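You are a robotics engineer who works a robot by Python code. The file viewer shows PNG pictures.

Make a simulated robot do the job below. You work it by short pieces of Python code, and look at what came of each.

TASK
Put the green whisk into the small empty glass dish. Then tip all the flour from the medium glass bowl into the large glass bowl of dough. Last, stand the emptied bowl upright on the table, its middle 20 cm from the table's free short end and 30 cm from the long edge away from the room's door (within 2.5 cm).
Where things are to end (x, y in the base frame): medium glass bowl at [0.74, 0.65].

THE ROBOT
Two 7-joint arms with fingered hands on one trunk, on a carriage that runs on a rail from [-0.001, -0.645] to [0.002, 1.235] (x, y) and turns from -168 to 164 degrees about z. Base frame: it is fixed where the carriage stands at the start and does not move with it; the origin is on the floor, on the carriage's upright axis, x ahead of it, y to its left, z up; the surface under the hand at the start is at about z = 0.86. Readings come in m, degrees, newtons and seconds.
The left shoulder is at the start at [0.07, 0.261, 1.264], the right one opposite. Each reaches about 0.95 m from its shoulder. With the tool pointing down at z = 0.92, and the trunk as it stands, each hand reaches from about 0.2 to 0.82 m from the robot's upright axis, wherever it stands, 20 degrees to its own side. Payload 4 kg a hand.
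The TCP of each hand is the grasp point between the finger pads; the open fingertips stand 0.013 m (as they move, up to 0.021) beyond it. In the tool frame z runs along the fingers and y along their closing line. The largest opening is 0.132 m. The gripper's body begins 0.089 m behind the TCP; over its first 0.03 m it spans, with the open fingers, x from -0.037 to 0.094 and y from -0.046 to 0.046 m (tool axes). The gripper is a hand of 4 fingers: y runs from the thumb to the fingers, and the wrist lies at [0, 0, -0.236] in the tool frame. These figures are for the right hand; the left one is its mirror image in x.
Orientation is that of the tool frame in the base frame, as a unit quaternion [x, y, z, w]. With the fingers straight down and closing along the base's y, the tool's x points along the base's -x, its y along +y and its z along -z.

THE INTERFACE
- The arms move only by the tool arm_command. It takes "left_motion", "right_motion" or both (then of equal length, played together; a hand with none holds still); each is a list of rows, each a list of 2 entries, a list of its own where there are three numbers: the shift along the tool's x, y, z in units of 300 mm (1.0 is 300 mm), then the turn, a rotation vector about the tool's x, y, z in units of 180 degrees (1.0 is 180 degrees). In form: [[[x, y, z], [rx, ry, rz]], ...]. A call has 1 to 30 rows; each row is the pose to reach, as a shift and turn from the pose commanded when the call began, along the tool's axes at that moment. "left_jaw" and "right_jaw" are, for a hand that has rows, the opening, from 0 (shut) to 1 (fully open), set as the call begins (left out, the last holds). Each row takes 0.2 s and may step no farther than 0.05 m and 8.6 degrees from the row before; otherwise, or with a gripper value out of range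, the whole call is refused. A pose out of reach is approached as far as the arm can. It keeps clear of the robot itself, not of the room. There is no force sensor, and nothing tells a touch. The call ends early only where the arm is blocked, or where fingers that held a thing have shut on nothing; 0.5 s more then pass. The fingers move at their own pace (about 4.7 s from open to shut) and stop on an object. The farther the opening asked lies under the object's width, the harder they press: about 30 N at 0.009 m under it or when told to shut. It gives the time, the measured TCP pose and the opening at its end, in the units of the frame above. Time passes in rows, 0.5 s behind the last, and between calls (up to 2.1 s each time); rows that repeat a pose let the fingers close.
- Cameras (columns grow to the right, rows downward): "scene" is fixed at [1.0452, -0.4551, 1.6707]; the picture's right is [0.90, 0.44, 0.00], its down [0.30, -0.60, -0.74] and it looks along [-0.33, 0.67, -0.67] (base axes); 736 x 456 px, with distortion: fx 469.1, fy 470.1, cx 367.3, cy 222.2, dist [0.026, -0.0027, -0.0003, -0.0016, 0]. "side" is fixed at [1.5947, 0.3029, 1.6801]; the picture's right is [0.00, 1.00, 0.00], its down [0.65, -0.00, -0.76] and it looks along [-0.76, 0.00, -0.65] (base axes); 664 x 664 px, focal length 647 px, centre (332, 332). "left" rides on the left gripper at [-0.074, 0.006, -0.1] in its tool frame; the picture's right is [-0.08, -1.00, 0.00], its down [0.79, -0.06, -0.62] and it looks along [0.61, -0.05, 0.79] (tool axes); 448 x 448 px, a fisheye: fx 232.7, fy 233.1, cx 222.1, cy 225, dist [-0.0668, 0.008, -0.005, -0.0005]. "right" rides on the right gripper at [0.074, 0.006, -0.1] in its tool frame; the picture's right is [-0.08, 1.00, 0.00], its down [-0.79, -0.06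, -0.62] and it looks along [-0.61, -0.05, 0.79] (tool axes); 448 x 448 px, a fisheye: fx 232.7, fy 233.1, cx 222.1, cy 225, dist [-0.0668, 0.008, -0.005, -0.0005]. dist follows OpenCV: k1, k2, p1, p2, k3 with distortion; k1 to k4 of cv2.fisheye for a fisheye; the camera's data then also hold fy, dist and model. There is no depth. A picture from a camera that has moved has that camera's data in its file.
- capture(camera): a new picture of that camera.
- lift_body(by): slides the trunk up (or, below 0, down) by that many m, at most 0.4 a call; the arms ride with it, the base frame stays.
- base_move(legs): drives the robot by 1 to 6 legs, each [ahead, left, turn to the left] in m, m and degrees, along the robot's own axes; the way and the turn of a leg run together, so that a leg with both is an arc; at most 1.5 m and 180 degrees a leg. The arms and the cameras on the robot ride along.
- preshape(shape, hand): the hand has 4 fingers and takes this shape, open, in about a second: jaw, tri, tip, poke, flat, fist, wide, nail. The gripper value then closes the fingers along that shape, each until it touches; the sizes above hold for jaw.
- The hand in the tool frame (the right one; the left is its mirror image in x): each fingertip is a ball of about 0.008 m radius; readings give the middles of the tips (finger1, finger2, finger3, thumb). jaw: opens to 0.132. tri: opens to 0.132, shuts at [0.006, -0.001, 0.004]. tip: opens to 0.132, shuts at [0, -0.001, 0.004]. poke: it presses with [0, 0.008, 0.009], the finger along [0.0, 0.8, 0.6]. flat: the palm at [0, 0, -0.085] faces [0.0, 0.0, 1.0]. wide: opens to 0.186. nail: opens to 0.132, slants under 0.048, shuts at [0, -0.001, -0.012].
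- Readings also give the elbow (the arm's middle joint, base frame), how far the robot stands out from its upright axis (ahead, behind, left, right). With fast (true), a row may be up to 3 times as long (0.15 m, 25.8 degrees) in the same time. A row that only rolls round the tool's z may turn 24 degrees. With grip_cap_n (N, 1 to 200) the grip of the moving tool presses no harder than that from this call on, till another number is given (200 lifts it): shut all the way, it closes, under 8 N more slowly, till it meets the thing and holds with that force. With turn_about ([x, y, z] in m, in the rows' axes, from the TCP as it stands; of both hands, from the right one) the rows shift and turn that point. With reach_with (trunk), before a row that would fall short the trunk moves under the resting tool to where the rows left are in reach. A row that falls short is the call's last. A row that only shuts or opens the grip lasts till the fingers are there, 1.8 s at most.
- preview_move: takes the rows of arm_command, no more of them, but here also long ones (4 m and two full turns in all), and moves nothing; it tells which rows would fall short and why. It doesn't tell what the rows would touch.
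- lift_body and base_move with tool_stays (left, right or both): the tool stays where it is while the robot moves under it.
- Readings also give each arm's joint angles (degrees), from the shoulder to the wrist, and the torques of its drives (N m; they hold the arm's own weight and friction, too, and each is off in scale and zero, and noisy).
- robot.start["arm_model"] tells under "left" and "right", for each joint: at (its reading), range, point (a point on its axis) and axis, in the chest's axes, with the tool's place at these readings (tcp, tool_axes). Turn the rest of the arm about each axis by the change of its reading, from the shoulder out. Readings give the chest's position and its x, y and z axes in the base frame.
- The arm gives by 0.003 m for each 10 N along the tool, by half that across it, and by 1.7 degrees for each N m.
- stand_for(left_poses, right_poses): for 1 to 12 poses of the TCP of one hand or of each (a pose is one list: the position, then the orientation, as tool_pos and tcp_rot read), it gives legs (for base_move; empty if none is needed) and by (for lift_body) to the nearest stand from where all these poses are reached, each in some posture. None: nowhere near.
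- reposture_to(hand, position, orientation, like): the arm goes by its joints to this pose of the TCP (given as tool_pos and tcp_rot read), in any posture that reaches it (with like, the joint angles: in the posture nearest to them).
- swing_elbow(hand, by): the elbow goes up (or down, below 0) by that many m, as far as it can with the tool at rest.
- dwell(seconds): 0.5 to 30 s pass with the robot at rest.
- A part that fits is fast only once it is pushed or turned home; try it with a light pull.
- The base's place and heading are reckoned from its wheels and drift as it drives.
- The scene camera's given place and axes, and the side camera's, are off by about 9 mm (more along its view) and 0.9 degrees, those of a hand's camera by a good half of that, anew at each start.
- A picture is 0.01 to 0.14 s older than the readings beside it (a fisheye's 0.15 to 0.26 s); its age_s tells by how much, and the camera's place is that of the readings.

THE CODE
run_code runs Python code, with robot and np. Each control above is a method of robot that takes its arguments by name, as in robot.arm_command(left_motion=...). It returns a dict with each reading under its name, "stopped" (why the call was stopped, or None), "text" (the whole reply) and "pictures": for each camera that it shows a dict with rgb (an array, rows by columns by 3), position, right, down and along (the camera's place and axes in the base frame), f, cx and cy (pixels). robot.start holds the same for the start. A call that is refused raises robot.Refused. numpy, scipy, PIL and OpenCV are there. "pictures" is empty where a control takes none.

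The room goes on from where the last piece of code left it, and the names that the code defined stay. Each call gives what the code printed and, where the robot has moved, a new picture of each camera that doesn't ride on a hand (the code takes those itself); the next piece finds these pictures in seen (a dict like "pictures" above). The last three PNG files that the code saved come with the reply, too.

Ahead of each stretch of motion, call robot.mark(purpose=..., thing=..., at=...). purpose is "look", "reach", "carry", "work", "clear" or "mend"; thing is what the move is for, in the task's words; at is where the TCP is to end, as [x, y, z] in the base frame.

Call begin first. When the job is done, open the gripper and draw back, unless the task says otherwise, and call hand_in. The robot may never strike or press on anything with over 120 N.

Request:
begin()

```text
The code runs in /workdir/runs/start0.
time_s: 0.0
left_tool_pos: [0.5087, 0.4726, 1.2558]
left_tcp_rot: [-0.001, 1.0, -0.001, 0.0]
left_grip_width: 0.1319
left_shape: jaw
left_fingertips: [[-0.023, 0.074, 0.0042], [0.0, 0.0736, 0.005], [0.0231, 0.0746, 0.0052], [0.0004, -0.0752, 0.0043]]
left_joint angles: [-19.2, 131.3, 14.6, 82.9, -50.4, 86.5, -85.8]
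left_joint torques: [14.42, 13.21, 7.38, -5.33, 0.85, -0.07, -0.06]
left_elbow: [0.1801, 0.5367, 1.492]
right_tool_pos: [0.5804, 0.0004, 1.2754]
right_tcp_rot: [0.0, 1.0, 0.0, 0.0]
right_grip_width: 0.1319
right_shape: jaw
right_fingertips: [[0.0229, 0.0742, 0.005], [-0.0006, 0.0737, 0.0048], [-0.0223, 0.0738, 0.0054], [-0.0008, -0.0751, 0.0034]]
right_joint angles: [111.1, 5.7, -84.0, 55.1, -76.8, 108.3, 142.6]
right_joint torques: [22.3, 0.28, 5.71, -5.92, 0.82, 0.13, 0.14]
right_elbow: [0.4158, -0.266, 1.4008]
trunk travel left (down, up): [-0.741, 0.199]
robot x, y, heading: [0.0012, 0.0023, -0.2]
stands out: [0.684, 0.219, 1.446, 0.855]
chest position: [-0.0004, -0.0003, 1.2626]
chest axes: [[1.0, 0.0, 0.0], [0.0, 1.0, 0.0], [0.0, 0.0, 1.0]]
at 0 s; pictures: scene, side
```

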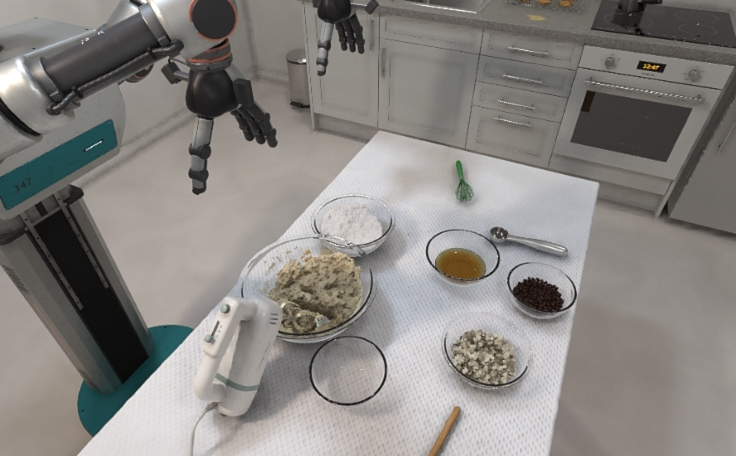

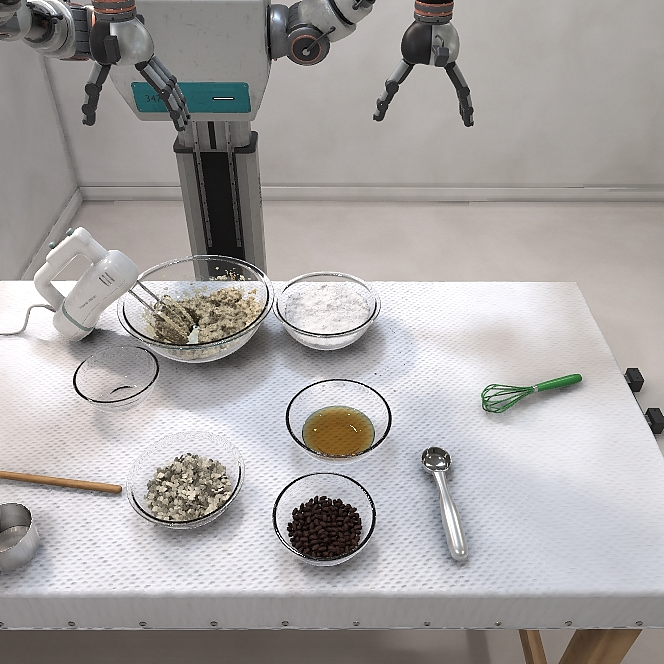

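```python
import numpy as np, cv2
from PIL import Image
print(robot.start.keys())
print(robot.start['arm_model'])
for k,v in robot.start['pictures'].items():
    print(k,{a:b for a,b in v.items() if a!='rgb'})
P0={}
for c in ['scene','side','left','right']:
    r=robot.capture(camera=c)
    P0[c]=r['pictures'][c]
    print(c,{a:b for a,b in P0[c].items() if a!='rgb'})
def save(im,name,box=None,s=1):
    a=im['rgb'] if isinstance(im,dict) else im
    a=np.asarray(a).astype(np.uint8)
    if box: a=a[box[1]:box[3],box[0]:box[2]]
    a=cv2.resize(a,None,fx=s,fy=s,interpolation=cv2.INTER_CUBIC)
    Image.fromarray(a).save(name)
save(P0['left'],'l.png',s=2);save(P0['right'],'r.png',s=2);save(P0['side'],'s.png',(0,200,420,480),3)
```

```text
dict_keys(['stopped', 'text', 'time_s', 'left_tool_pos', 'left_tcp_rot', 'left_grip_width', 'left_shape', 'left_fingertips', 'left_joint angles', 'left_joint torques', 'left_elbow', 'right_tool_pos', 'right_tcp_rot', 'right_grip_width', 'right_shape', 'right_fingertips', 'right_joint angles', 'right_joint torques', 'right_elbow', 'trunk travel left (down, up)', 'robot x, y, heading', 'stands out', 'chest position', 'chest axes', 'pictures', 'arm_model'])
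{'left': {'at': [-19.16, 131.32, 14.57, 82.87, -50.41, 86.49, -85.82], 'range': [[-66.0, 170.0], [-23.0, 147.0], [-147.0, 147.0], [2.0, 144.0], [-164.0, 164.0], [-115.0, 115.0], [-172.0, 172.0]], 'point': [[0.07, 0.1879, 0.0], [0.07, 0.261, 0.0], [0.0942, 0.345, 0.0697], [0.1813, 0.5356, 0.228], [0.2895, 0.552, 0.2416], [0.5086, 0.4713, 0.2279], [0.5086, 0.4713, 0.1729]], 'axis': [[0.0, -1.0, 0.0], [0.9446, 0.0, -0.3282], [-0.2167, -0.751, -0.6237], [-0.0009, 0.6391, -0.7691], [-0.9956, 0.0717, 0.0607], [0.0718, 0.9974, 0.0001], [-0.0005, -0.0001, 1.0]], 'slides': [False, False, False, False, False, False, False], 'tcp': [0.5087, 0.4714, -0.0084], 'tool_axes': [[-1.0, -0.0011, -0.0005], [-0.0011, 1.0, 0.0001], [0.0005, 0.0001, -1.0]]}, 'right': {'at': [111.08, 5.72, -84.01, 55.06, -76.76, 108.3, 142.58], 'range': [[-66.0, 170.0], [-23.0, 147.0], [-147.0, 147.0], [2.0, 144.0], [-164.0, 164.0], [-115.0, 115.0], [-172.0, 172.0]], 'point': [[0.07, -0.188, 0.0], [0.07, -0.2611, 0.0], [0.1738, -0.2722, 0.04], [0.4176, -0.2672, 0.1375], [0.5015, -0.2078, 0.1775], [0.5797, 0.0009, 0.2481], [0.5797, 0.001, 0.1931]], 'axis': [[0.0, -1.0, 0.0], [0.3597, 0.0, -0.9331], [0.9284, -0.0997, 0.3579], [-0.3675, -0.1039, 0.9242], [0.5768, 0.754, 0.3141], [-0.7943, 0.6075, 0.0003], [-0.0002, 0.0003, -1.0]], 'slides': [False, False, False, False, False, False, False], 'tcp': [0.5796, 0.001, 0.0118], 'tool_axes': [[-1.0, -0.0002, 0.0002], [-0.0002, 1.0, 0.0003], [-0.0002, 0.0003, -1.0]]}}
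scene {'position': array([ 1.0452, -0.4551,  1.6707]), 'right': array([0.8959, 0.4442, 0.    ]), 'down': array([ 0.2966, -0.5983, -0.7443]), 'along': array([-0.3306,  0.6669, -0.6678]), 'f': 469.1, 'cx': 367.3, 'cy': 222.2, 'fy': 470.1, 'dist': array([ 0.026 , -0.0027, -0.0003, -0.0016,  0.    ]), 'model': 'radial', 'age_s': 0.108}
right {'position': array([0.5058, 0.0069, 1.3752]), 'right': array([0.0782, 0.9969, 0.    ]), 'down': array([ 0.7842, -0.0615,  0.6175]), 'along': array([ 0.6157, -0.0483, -0.7866]), 'f': 232.7, 'cx': 222.1, 'cy': 225.0, 'fy': 233.1, 'dist': array([-0.0668,  0.008 , -0.005 , -0.0005]), 'model': 'fisheye', 'age_s': 0.24}
left {'position': array([0.5813, 0.4764, 1.3552]), 'right': array([ 0.0767, -0.997 , -0.001 ]), 'down': array([-0.7857, -0.0611,  0.6155]), 'along': array([-0.6137, -0.0464, -0.7882]), 'f': 232.7, 'cx': 222.1, 'cy': 225.0, 'fy': 233.1, 'dist': array([-0.0668,  0.008 , -0.005 , -0.0005]), 'model': 'fisheye', 'age_s': 0.196}
side {'position': array([1.5947, 0.3029, 1.6801]), 'right': array([0.0037, 1.    , 0.    ]), 'down': array([ 0.6465, -0.0024, -0.7629]), 'along': array([-0.7629,  0.0028, -0.6465]), 'f': 647.2, 'cx': 332.0, 'cy': 332.0, 'age_s': 0.142}
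scene {'position': array([ 1.0452, -0.4551,  1.6707]), 'right': array([0.8959, 0.4442, 0.    ]), 'down': array([ 0.2966, -0.5983, -0.7443]), 'along': array([-0.3306,  0.6669, -0.6678]), 'f': 469.1, 'cx': 367.3, 'cy': 222.2, 'fy': 470.1, 'dist': array([ 0.026 , -0.0027, -0.0003, -0.0016,  0.    ]), 'model': 'radial', 'age_s': 0.108}
side {'position': array([1.5947, 0.3029, 1.6801]), 'right': array([0.0037, 1.    , 0.    ]), 'down': array([ 0.6465, -0.0024, -0.7629]), 'along': array([-0.7629,  0.0028, -0.6465]), 'f': 647.2, 'cx': 332.0, 'cy': 332.0, 'age_s': 0.142}
left {'position': array([0.5813, 0.4764, 1.3552]), 'right': array([ 0.0767, -0.997 , -0.001 ]), 'down': array([-0.7857, -0.0611,  0.6155]), 'along': array([-0.6137, -0.0464, -0.7882]), 'f': 232.7, 'cx': 222.1, 'cy': 225.0, 'fy': 233.1, 'dist': array([-0.0668,  0.008 , -0.005 , -0.0005]), 'model': 'fisheye', 'age_s': 0.196}
right {'position': array([0.5058, 0.0069, 1.3752]), 'right': array([0.0782, 0.9969, 0.    ]), 'down': array([ 0.7842, -0.0615,  0.6175]), 'along': array([ 0.6157, -0.0483, -0.7866]), 'f': 232.7, 'cx': 222.1, 'cy': 225.0, 'fy': 233.1, 'dist': array([-0.0668,  0.008 , -0.005 , -0.0005]), 'model': 'fisheye', 'age_s': 0.24}
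at 0 s; pictures: l.png, r.png, s.png
```

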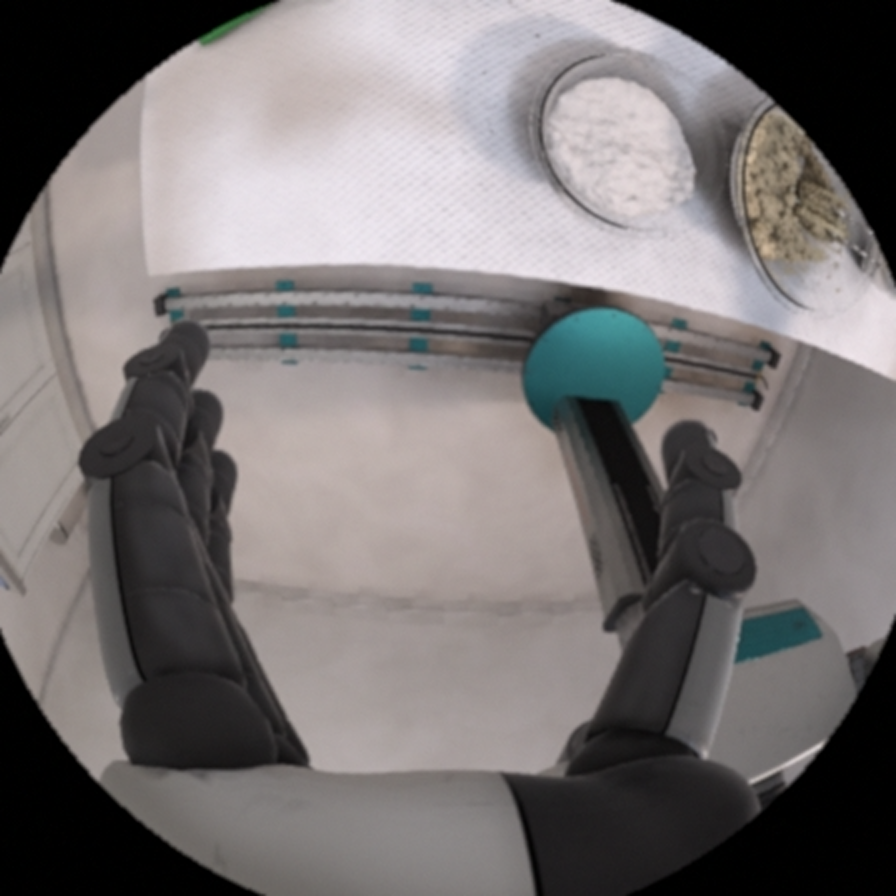

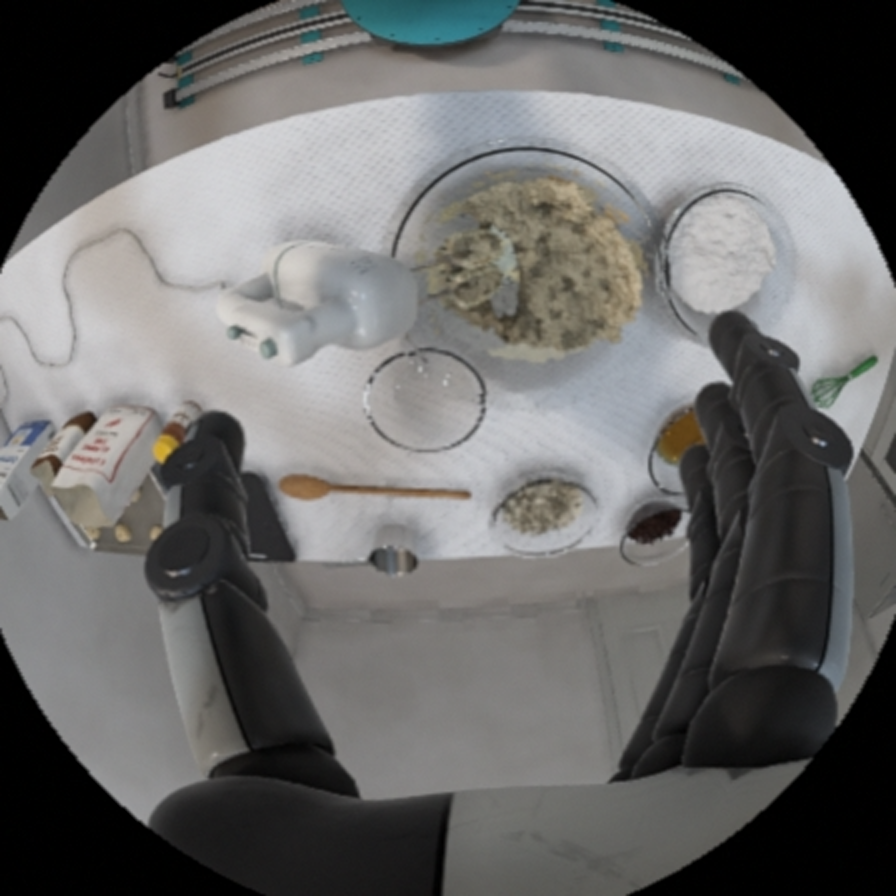

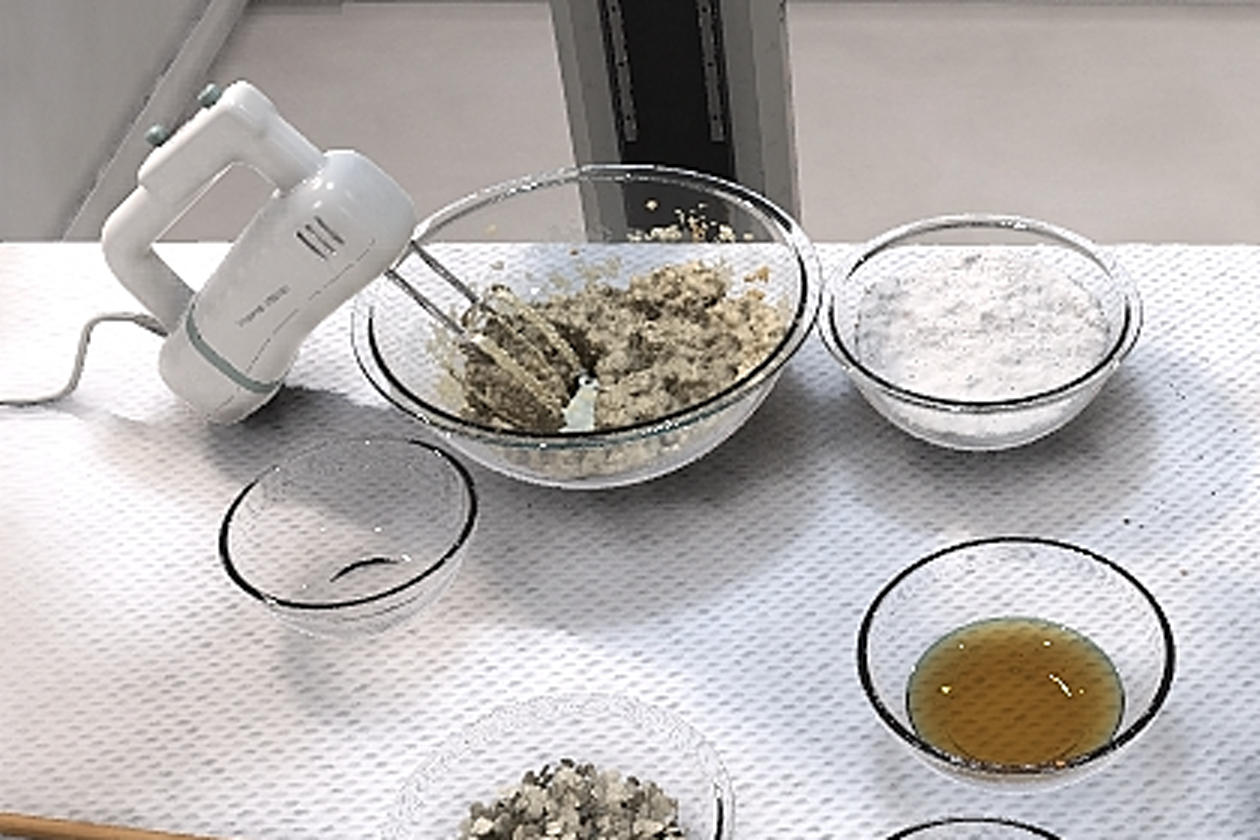

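```python
from scipy.spatial.transform import Rotation as Rot
from scipy.optimize import least_squares
def Rc(c): return np.array([c['right'],c['down'],c['along']],float)
def proj(c,P):
    P=np.atleast_2d(np.array(P,float)); q=(P-c['position'])@Rc(c).T
    fx=c['f'];fy=c.get('fy',fx)
    if c.get('model')=='fisheye':
        r=np.hypot(q[:,0],q[:,1]);th=np.arctan2(r,q[:,2]);k=c['dist']
        td=th*(1+k[0]*th**2+k[1]*th**4+k[2]*th**6+k[3]*th**8)
        x=q[:,0]/np.maximum(r,1e-9)*td;y=q[:,1]/np.maximum(r,1e-9)*td
    else:
        x=q[:,0]/q[:,2];y=q[:,1]/q[:,2]
        if 'dist' in c:
            k1,k2,p1,p2,k3=c['dist'];r2=x*x+y*y;g=1+k1*r2+k2*r2**2+k3*r2**3
            x,y=x*g+2*p1*x*y+p2*(r2+2*x*x),y*g+p1*(r2+2*y*y)+2*p2*x*y
    return np.c_[fx*x+c['cx'],fy*y+c['cy']]
def ray(c,uv):
    uv=np.atleast_2d(np.array(uv,float));fx=c['f'];fy=c.get('fy',fx)
    K=np.array([[fx,0,c['cx']],[0,fy,c['cy']],[0,0,1]])
    if c.get('model')=='fisheye':
        x=(uv[:,0]-c['cx'])/fx;y=(uv[:,1]-c['cy'])/fy;td=np.hypot(x,y);th=td.copy();k=c['dist']
        for _ in range(30): th=td/(1+k[0]*th**2+k[1]*th**4+k[2]*th**6+k[3]*th**8)
        d=np.c_[x/np.maximum(td,1e-9)*np.sin(th),y/np.maximum(td,1e-9)*np.sin(th),np.cos(th)]
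    else:
        n=cv2.undistortPoints(uv[:,None,:],K,np.array(c.get('dist',np.zeros(5)),float))[:,0]
        d=np.c_[n,np.ones(len(n))]
    d=d@Rc(c);return d/np.linalg.norm(d,axis=1)[:,None]
def onz(c,uv,z):
    d=ray(c,uv);return c['position']+d*((z-c['position'][2])/d[:,2])[:,None]
def tri(obs):
    A=np.zeros((3,3));b=np.zeros(3)
    for c,uv in obs:
        d=ray(c,uv)[0];M=np.eye(3)-np.outer(d,d);A+=M;b+=M@c['position']
    p=np.linalg.solve(A,b)
    return p,[np.round(proj(c,p)[0]-uv,1) for c,uv in obs]
def crop(c,name,box,s,pts=None,curves=None,grid=True):
    a=np.asarray(c['rgb']).astype(np.uint8)[box[1]:box[3],box[0]:box[2]]
    a=cv2.resize(a,None,fx=s,fy=s,interpolation=cv2.INTER_CUBIC).copy()
    T=lambda uv:(np.array(uv)-[box[0],box[1]]+0.5)*s-0.5
    if grid:
        st=20 if s<7 else 10
        for u in range((box[0]//st+1)*st,box[2],st):
            x=int(T((u,0))[0]);cv2.line(a,(x,0),(x,10),(255,0,0),1);cv2.putText(a,str(u),(x-12,22),0,0.4,(255,0,0),1)
        for v in range((box[1]//st+1)*st,box[3],st):
            y=int(T((0,v))[1]);cv2.line(a,(0,y),(10,y),(255,0,0),1);cv2.putText(a,str(v),(12,y+4),0,0.4,(255,0,0),1)
    if curves is not None:
        for cu in curves:
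            for p in T(proj(c,cu)): cv2.circle(a,(int(round(p[0])),int(round(p[1]))),1,(255,0,0),-1)
    if pts is not None:
        for p in T(np.array(pts)): cv2.circle(a,(int(round(p[0])),int(round(p[1]))),2,(0,0,255),-1)
    Image.fromarray(a).save(name)
crop(P0['side'],'a.png',(465,350,605,430),9)
crop(P0['scene'],'b.png',(425,145,505,220),10)
crop(P0['scene'],'c.png',(225,180,415,420),5)
```

```text
at 0 s; pictures: a.png, b.png, c.png
```

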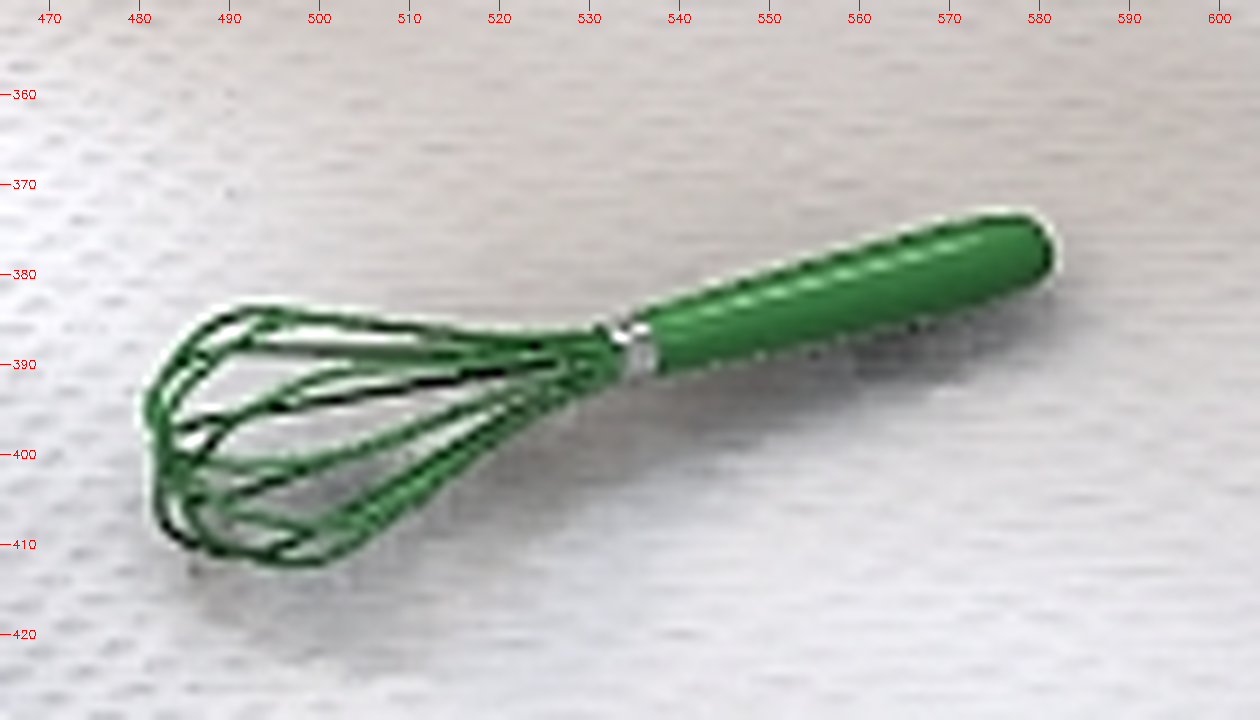

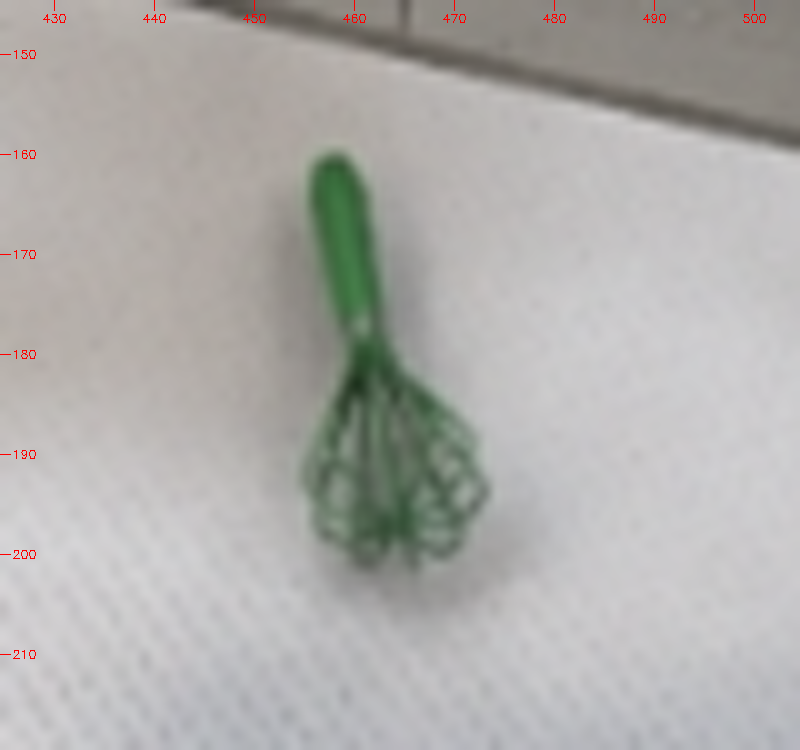

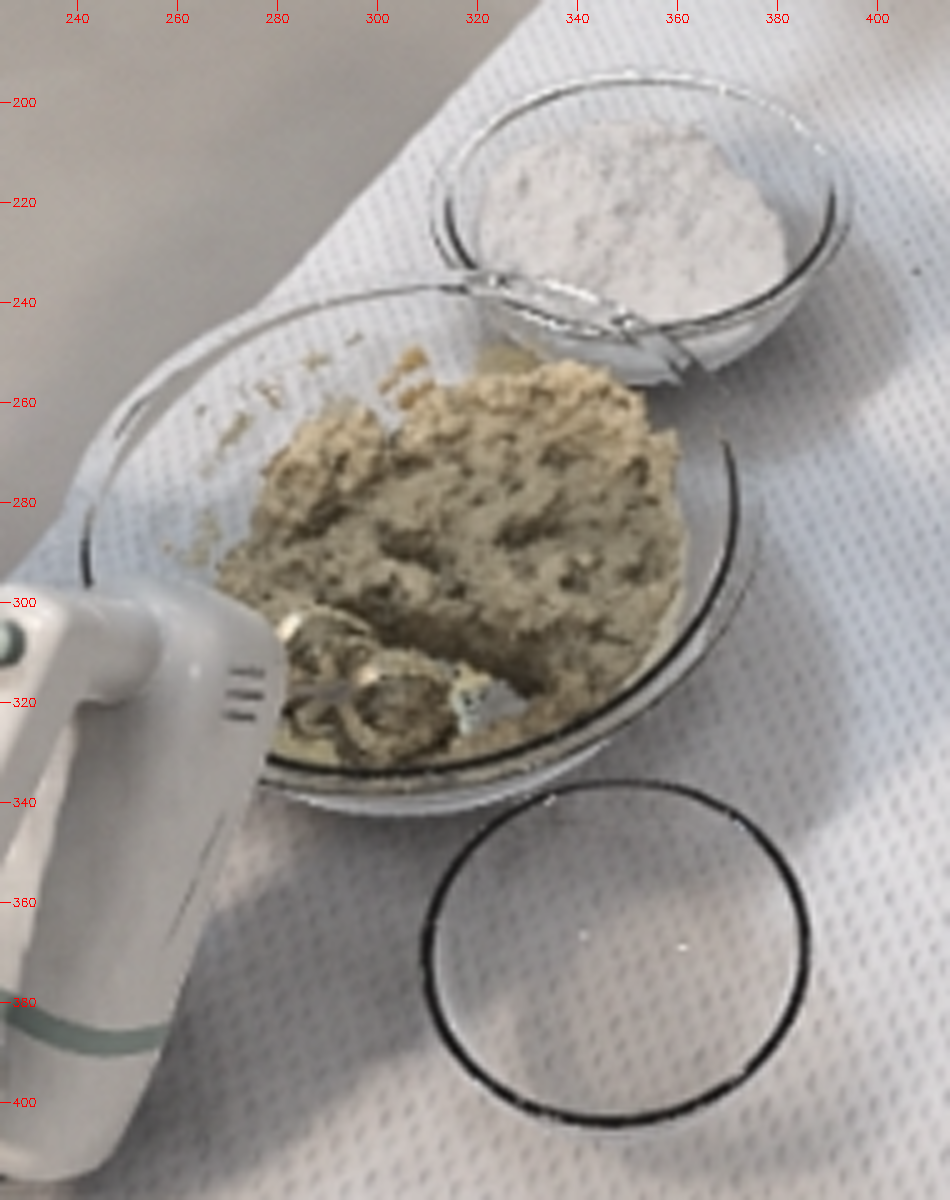

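```python
crop(P0['side'],'a.png',(60,240,400,430),4)
crop(P0['right'],'b.png',(170,55,448,295),5)
crop(P0['left'],'c.png',(240,10,448,170),6)
S,C,L,R_=P0['side'],P0['scene'],P0['left'],P0['right']
print(tri([(S,(581,377.3)),(C,(457.8,161)),(R_,(438,179))]))
print(tri([(S,(534.7,388.3)),(C,(460.8,177.5))]))
print(tri([(S,(483,401)),(C,(464.3,197.5))]))
print(tri([(S,(576,282)),(C,(379,130)),(L,(74,137.5))]))
print(tri([(S,(121,489.5)),(C,(457.5,408)),(R_,(235,247))]))
```

```text
(array([0.75127189, 0.76420698, 0.85782572]), [array([ 3.1, -0.8]), array([-0.6, -7.3]), array([-5.4, -1.3])])
(array([0.79380684, 0.65995969, 0.85985241]), [array([-2.1,  4.4]), array([-0.9, -2.8])])
(array([0.834563  , 0.55968542, 0.87149882]), [array([-2. ,  4.2]), array([-0.9, -2.8])])
(array([0.44214383, 0.8492993 , 0.83366674]), [array([1.7, 4.4]), array([-0.4, -5. ]), array([ 4.4, -0.9])])
(array([ 1.00335469, -0.00745249,  0.8570343 ]), [array([5.1, 4.8]), array([-1.5, -6.4]), array([-4.9,  1.1])])
at 0 s; pictures: a.png, b.png, c.png
```

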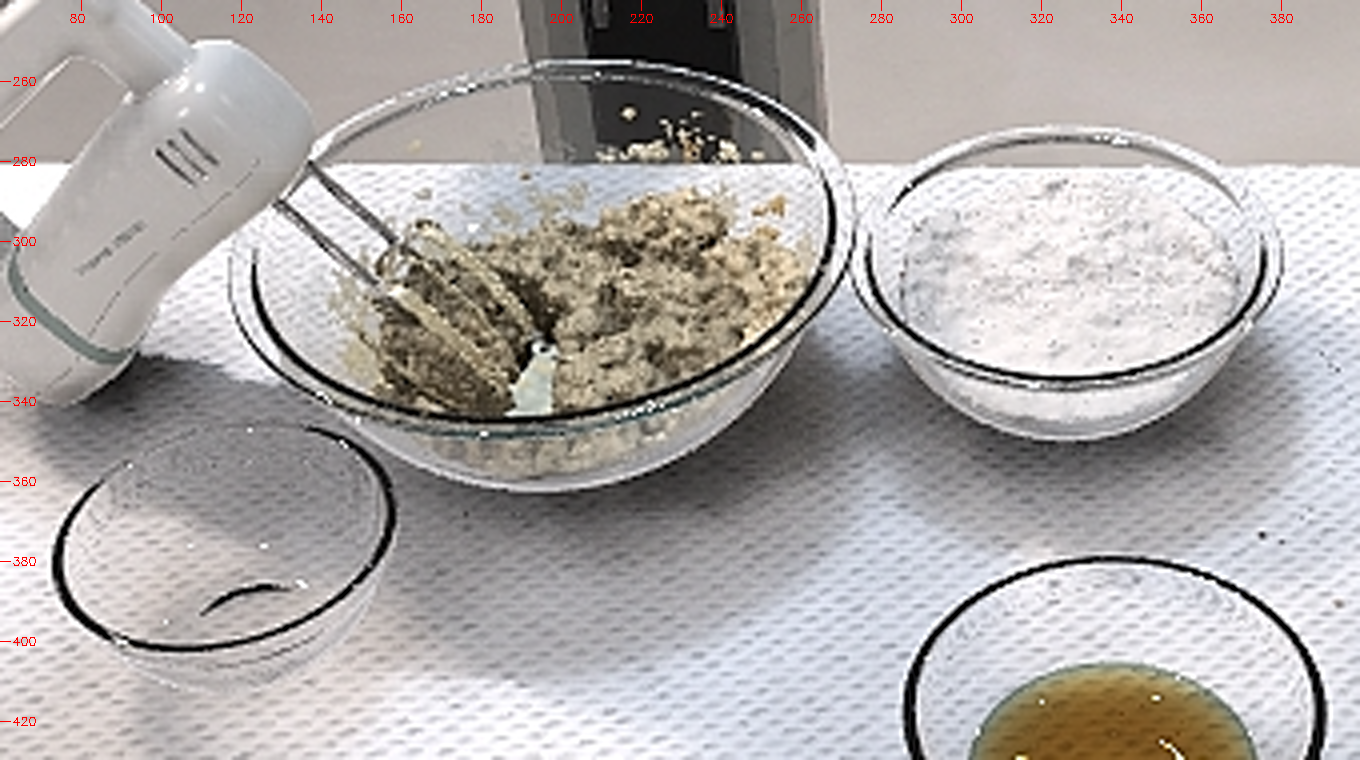

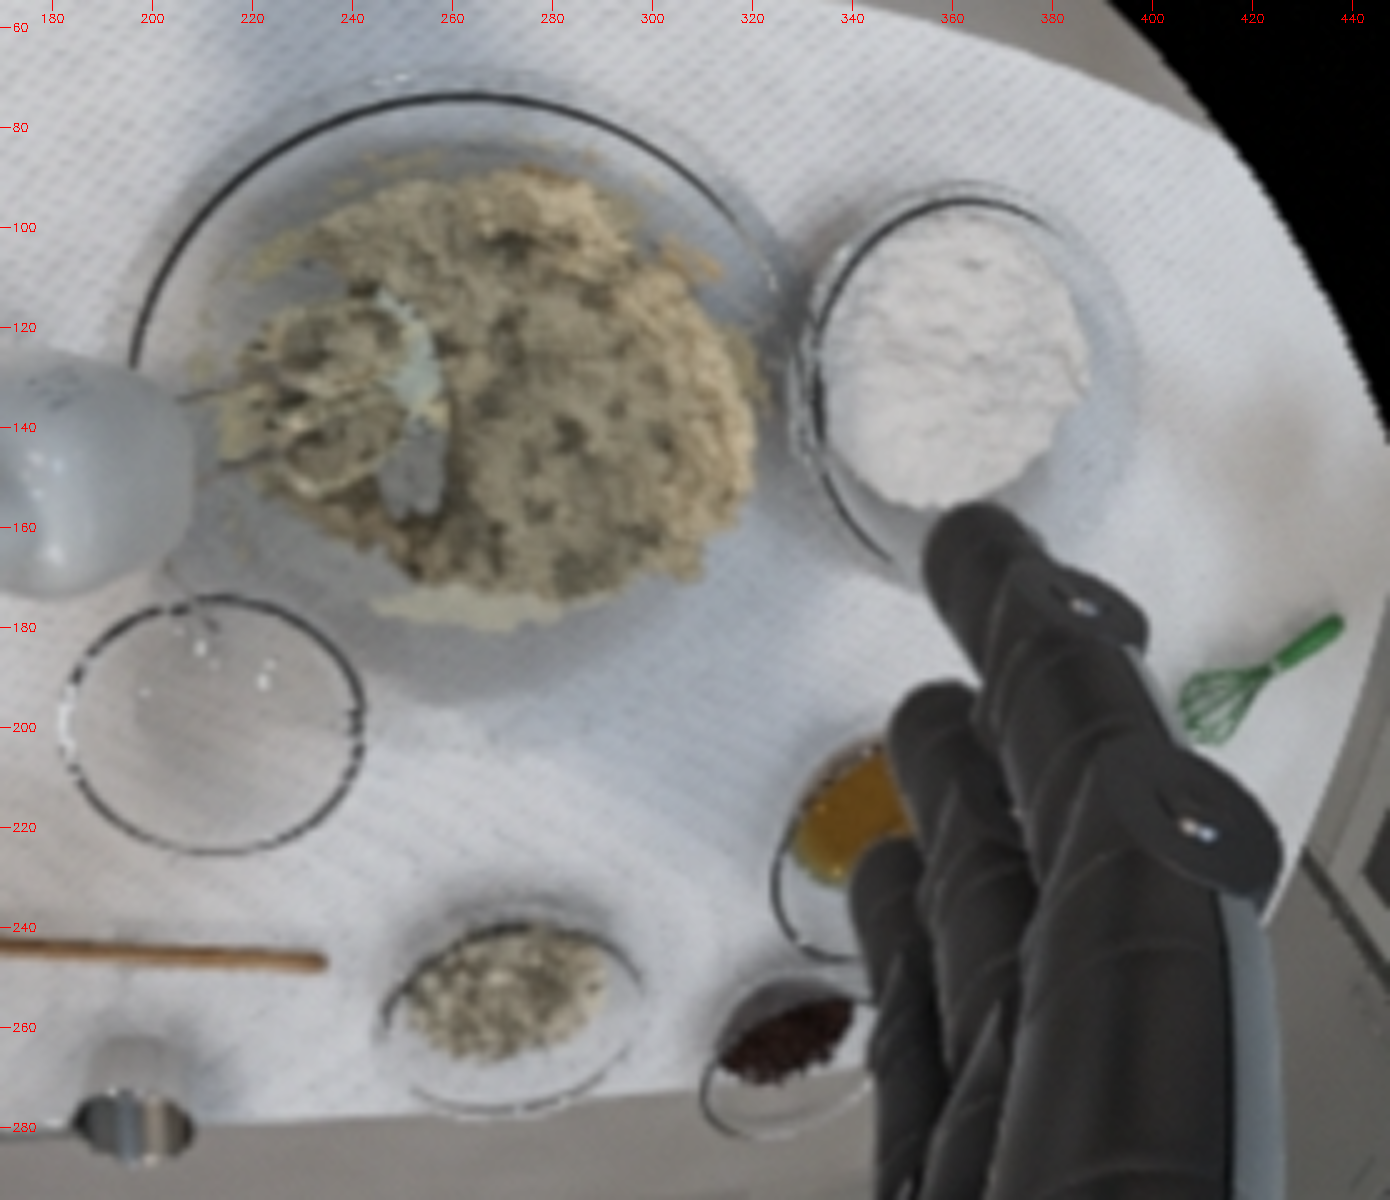

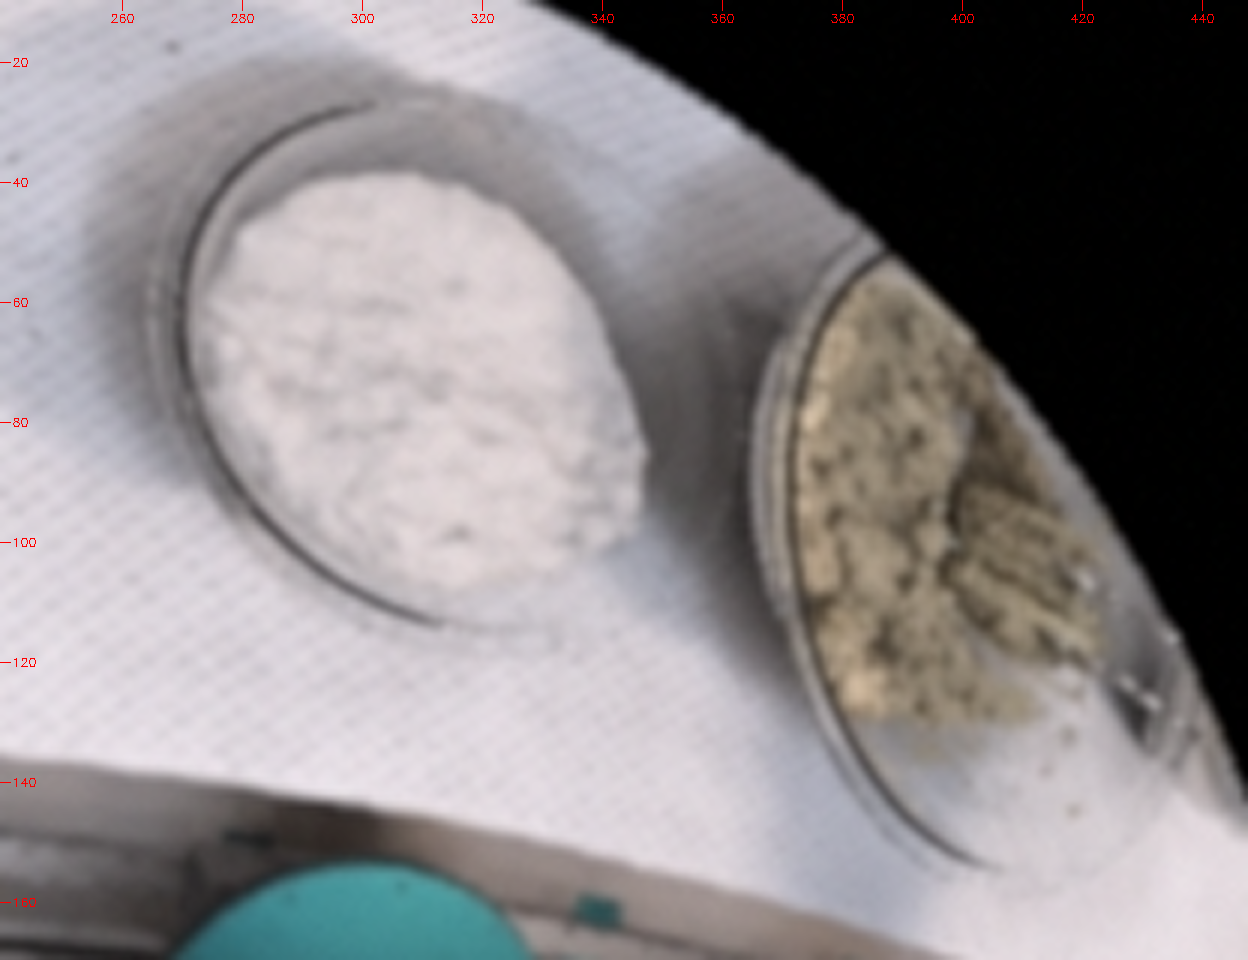

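```python
st=robot.start
def pose(r,h): return np.array(r[h+'_tool_pos']),Rot.from_quat(r[h+'_tcp_rot'])
def tips(r,h):
    p,R=pose(r,h);return p+R.apply(np.array(r[h+'_fingertips']))
TL,TR=tips(st,'left'),tips(st,'right')
allt=np.r_[TL,TR]
print(np.round(proj(S,allt),1));print(np.round(proj(C,allt),1));print(np.round(proj(L,TL),1),np.round(proj(R_,TR),1))
crop(S,'a1.png',(70,70,210,150),8,pts=proj(S,allt))
crop(S,'a2.png',(355,70,495,150),8,pts=proj(S,allt))
Image.fromarray(np.vstack([np.array(Image.open('a1.png')),np.array(Image.open('a2.png'))])).save('a.png')
crop(C,'b.png',(170,110,300,210),8,pts=proj(C,allt))
crop(C,'c.png',(290,10,420,150),8,pts=proj(C,allt))
```

```text
[[474.5 117.5]
 [471.9 112.7]
 [470.2 107.6]
 [384.9 112.2]
 [189.7 112.8]
 [186.9 118.4]
 [184.7 124.2]
 [ 93.8 117.7]]
[[360.8  36.5]
 [352.1  35.3]
 [343.8  33.6]
 [320.3  57.8]
 [245.8 123.4]
 [257.2 126.8]
 [268.3 130.2]
 [194.5 174.1]]
[[ 89.5 172.6]
 [ 98.  206. ]
 [104.9 234.8]
 [339.5 222.3]] [[350.1 174.2]
 [342.2 208.9]
 [334.8 235.4]
 [103.1 225.7]]
at 0 s; pictures: a.png, b.png, c.png
```

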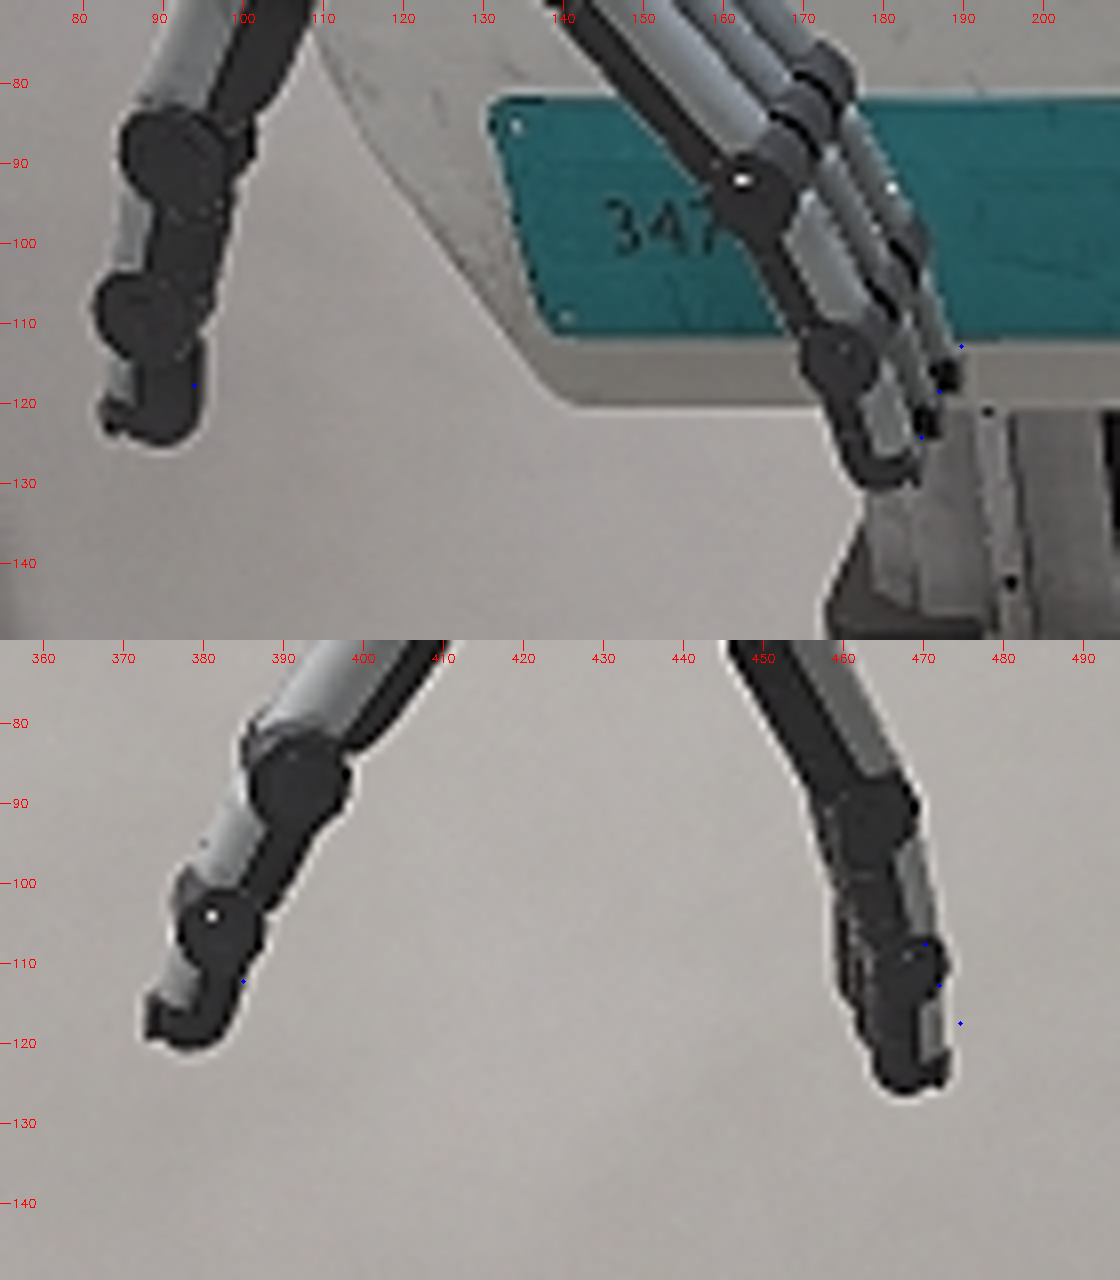

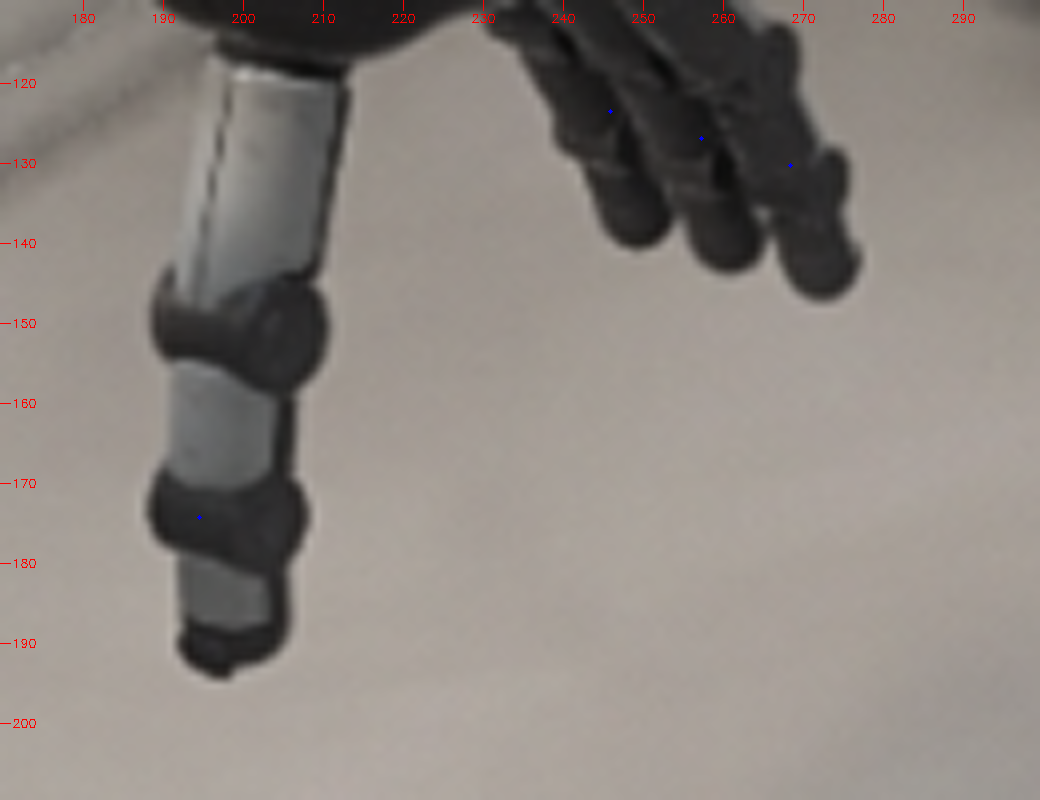

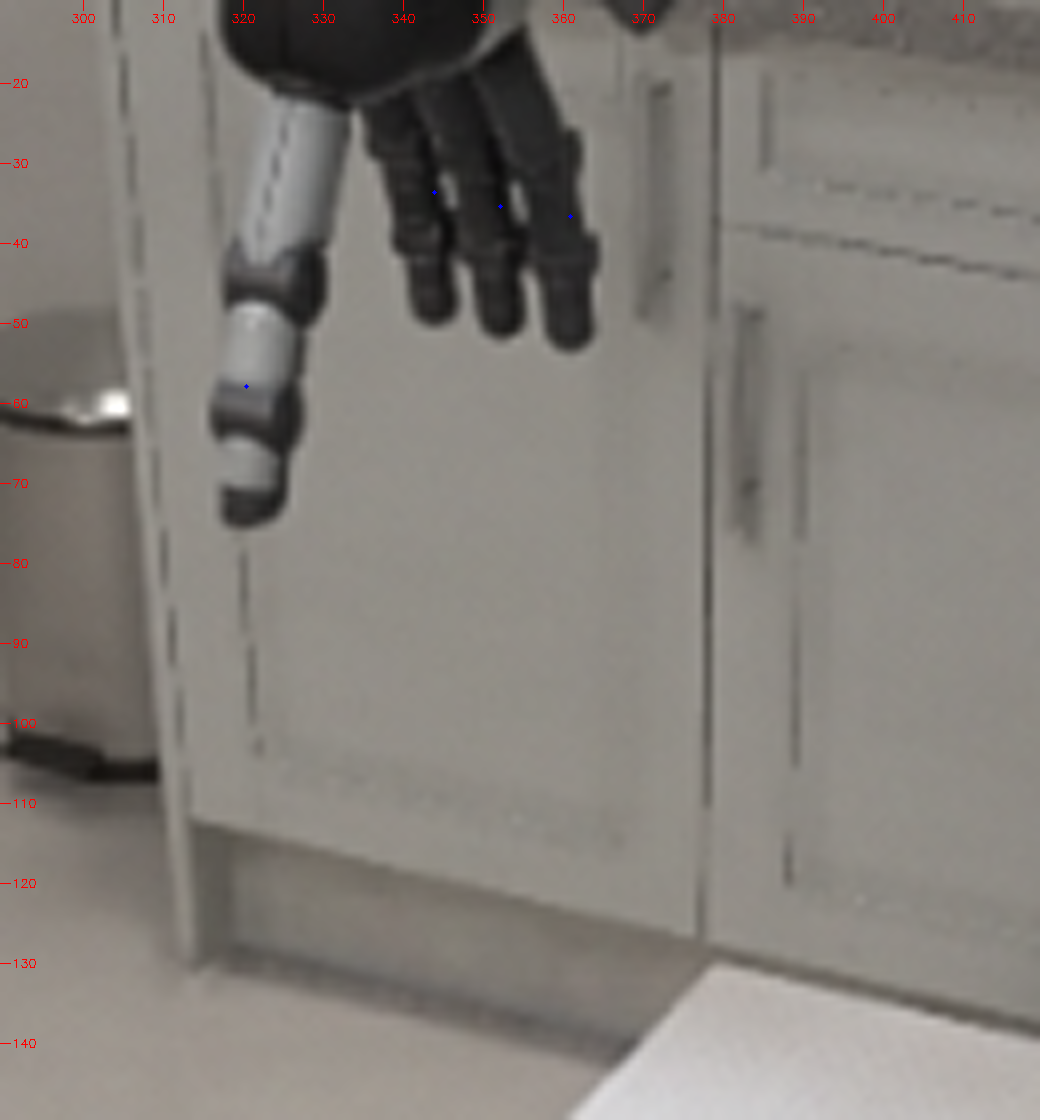

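```python
crop(L,'a.png',(40,0,400,280),4,pts=proj(L,TL))
crop(R_,'b.png',(0,20,448,300),3,pts=proj(R_,TR))
crop(S,'c.png',(330,260,664,640),3)
```

```text
at 0 s; pictures: a.png, b.png, c.png
```

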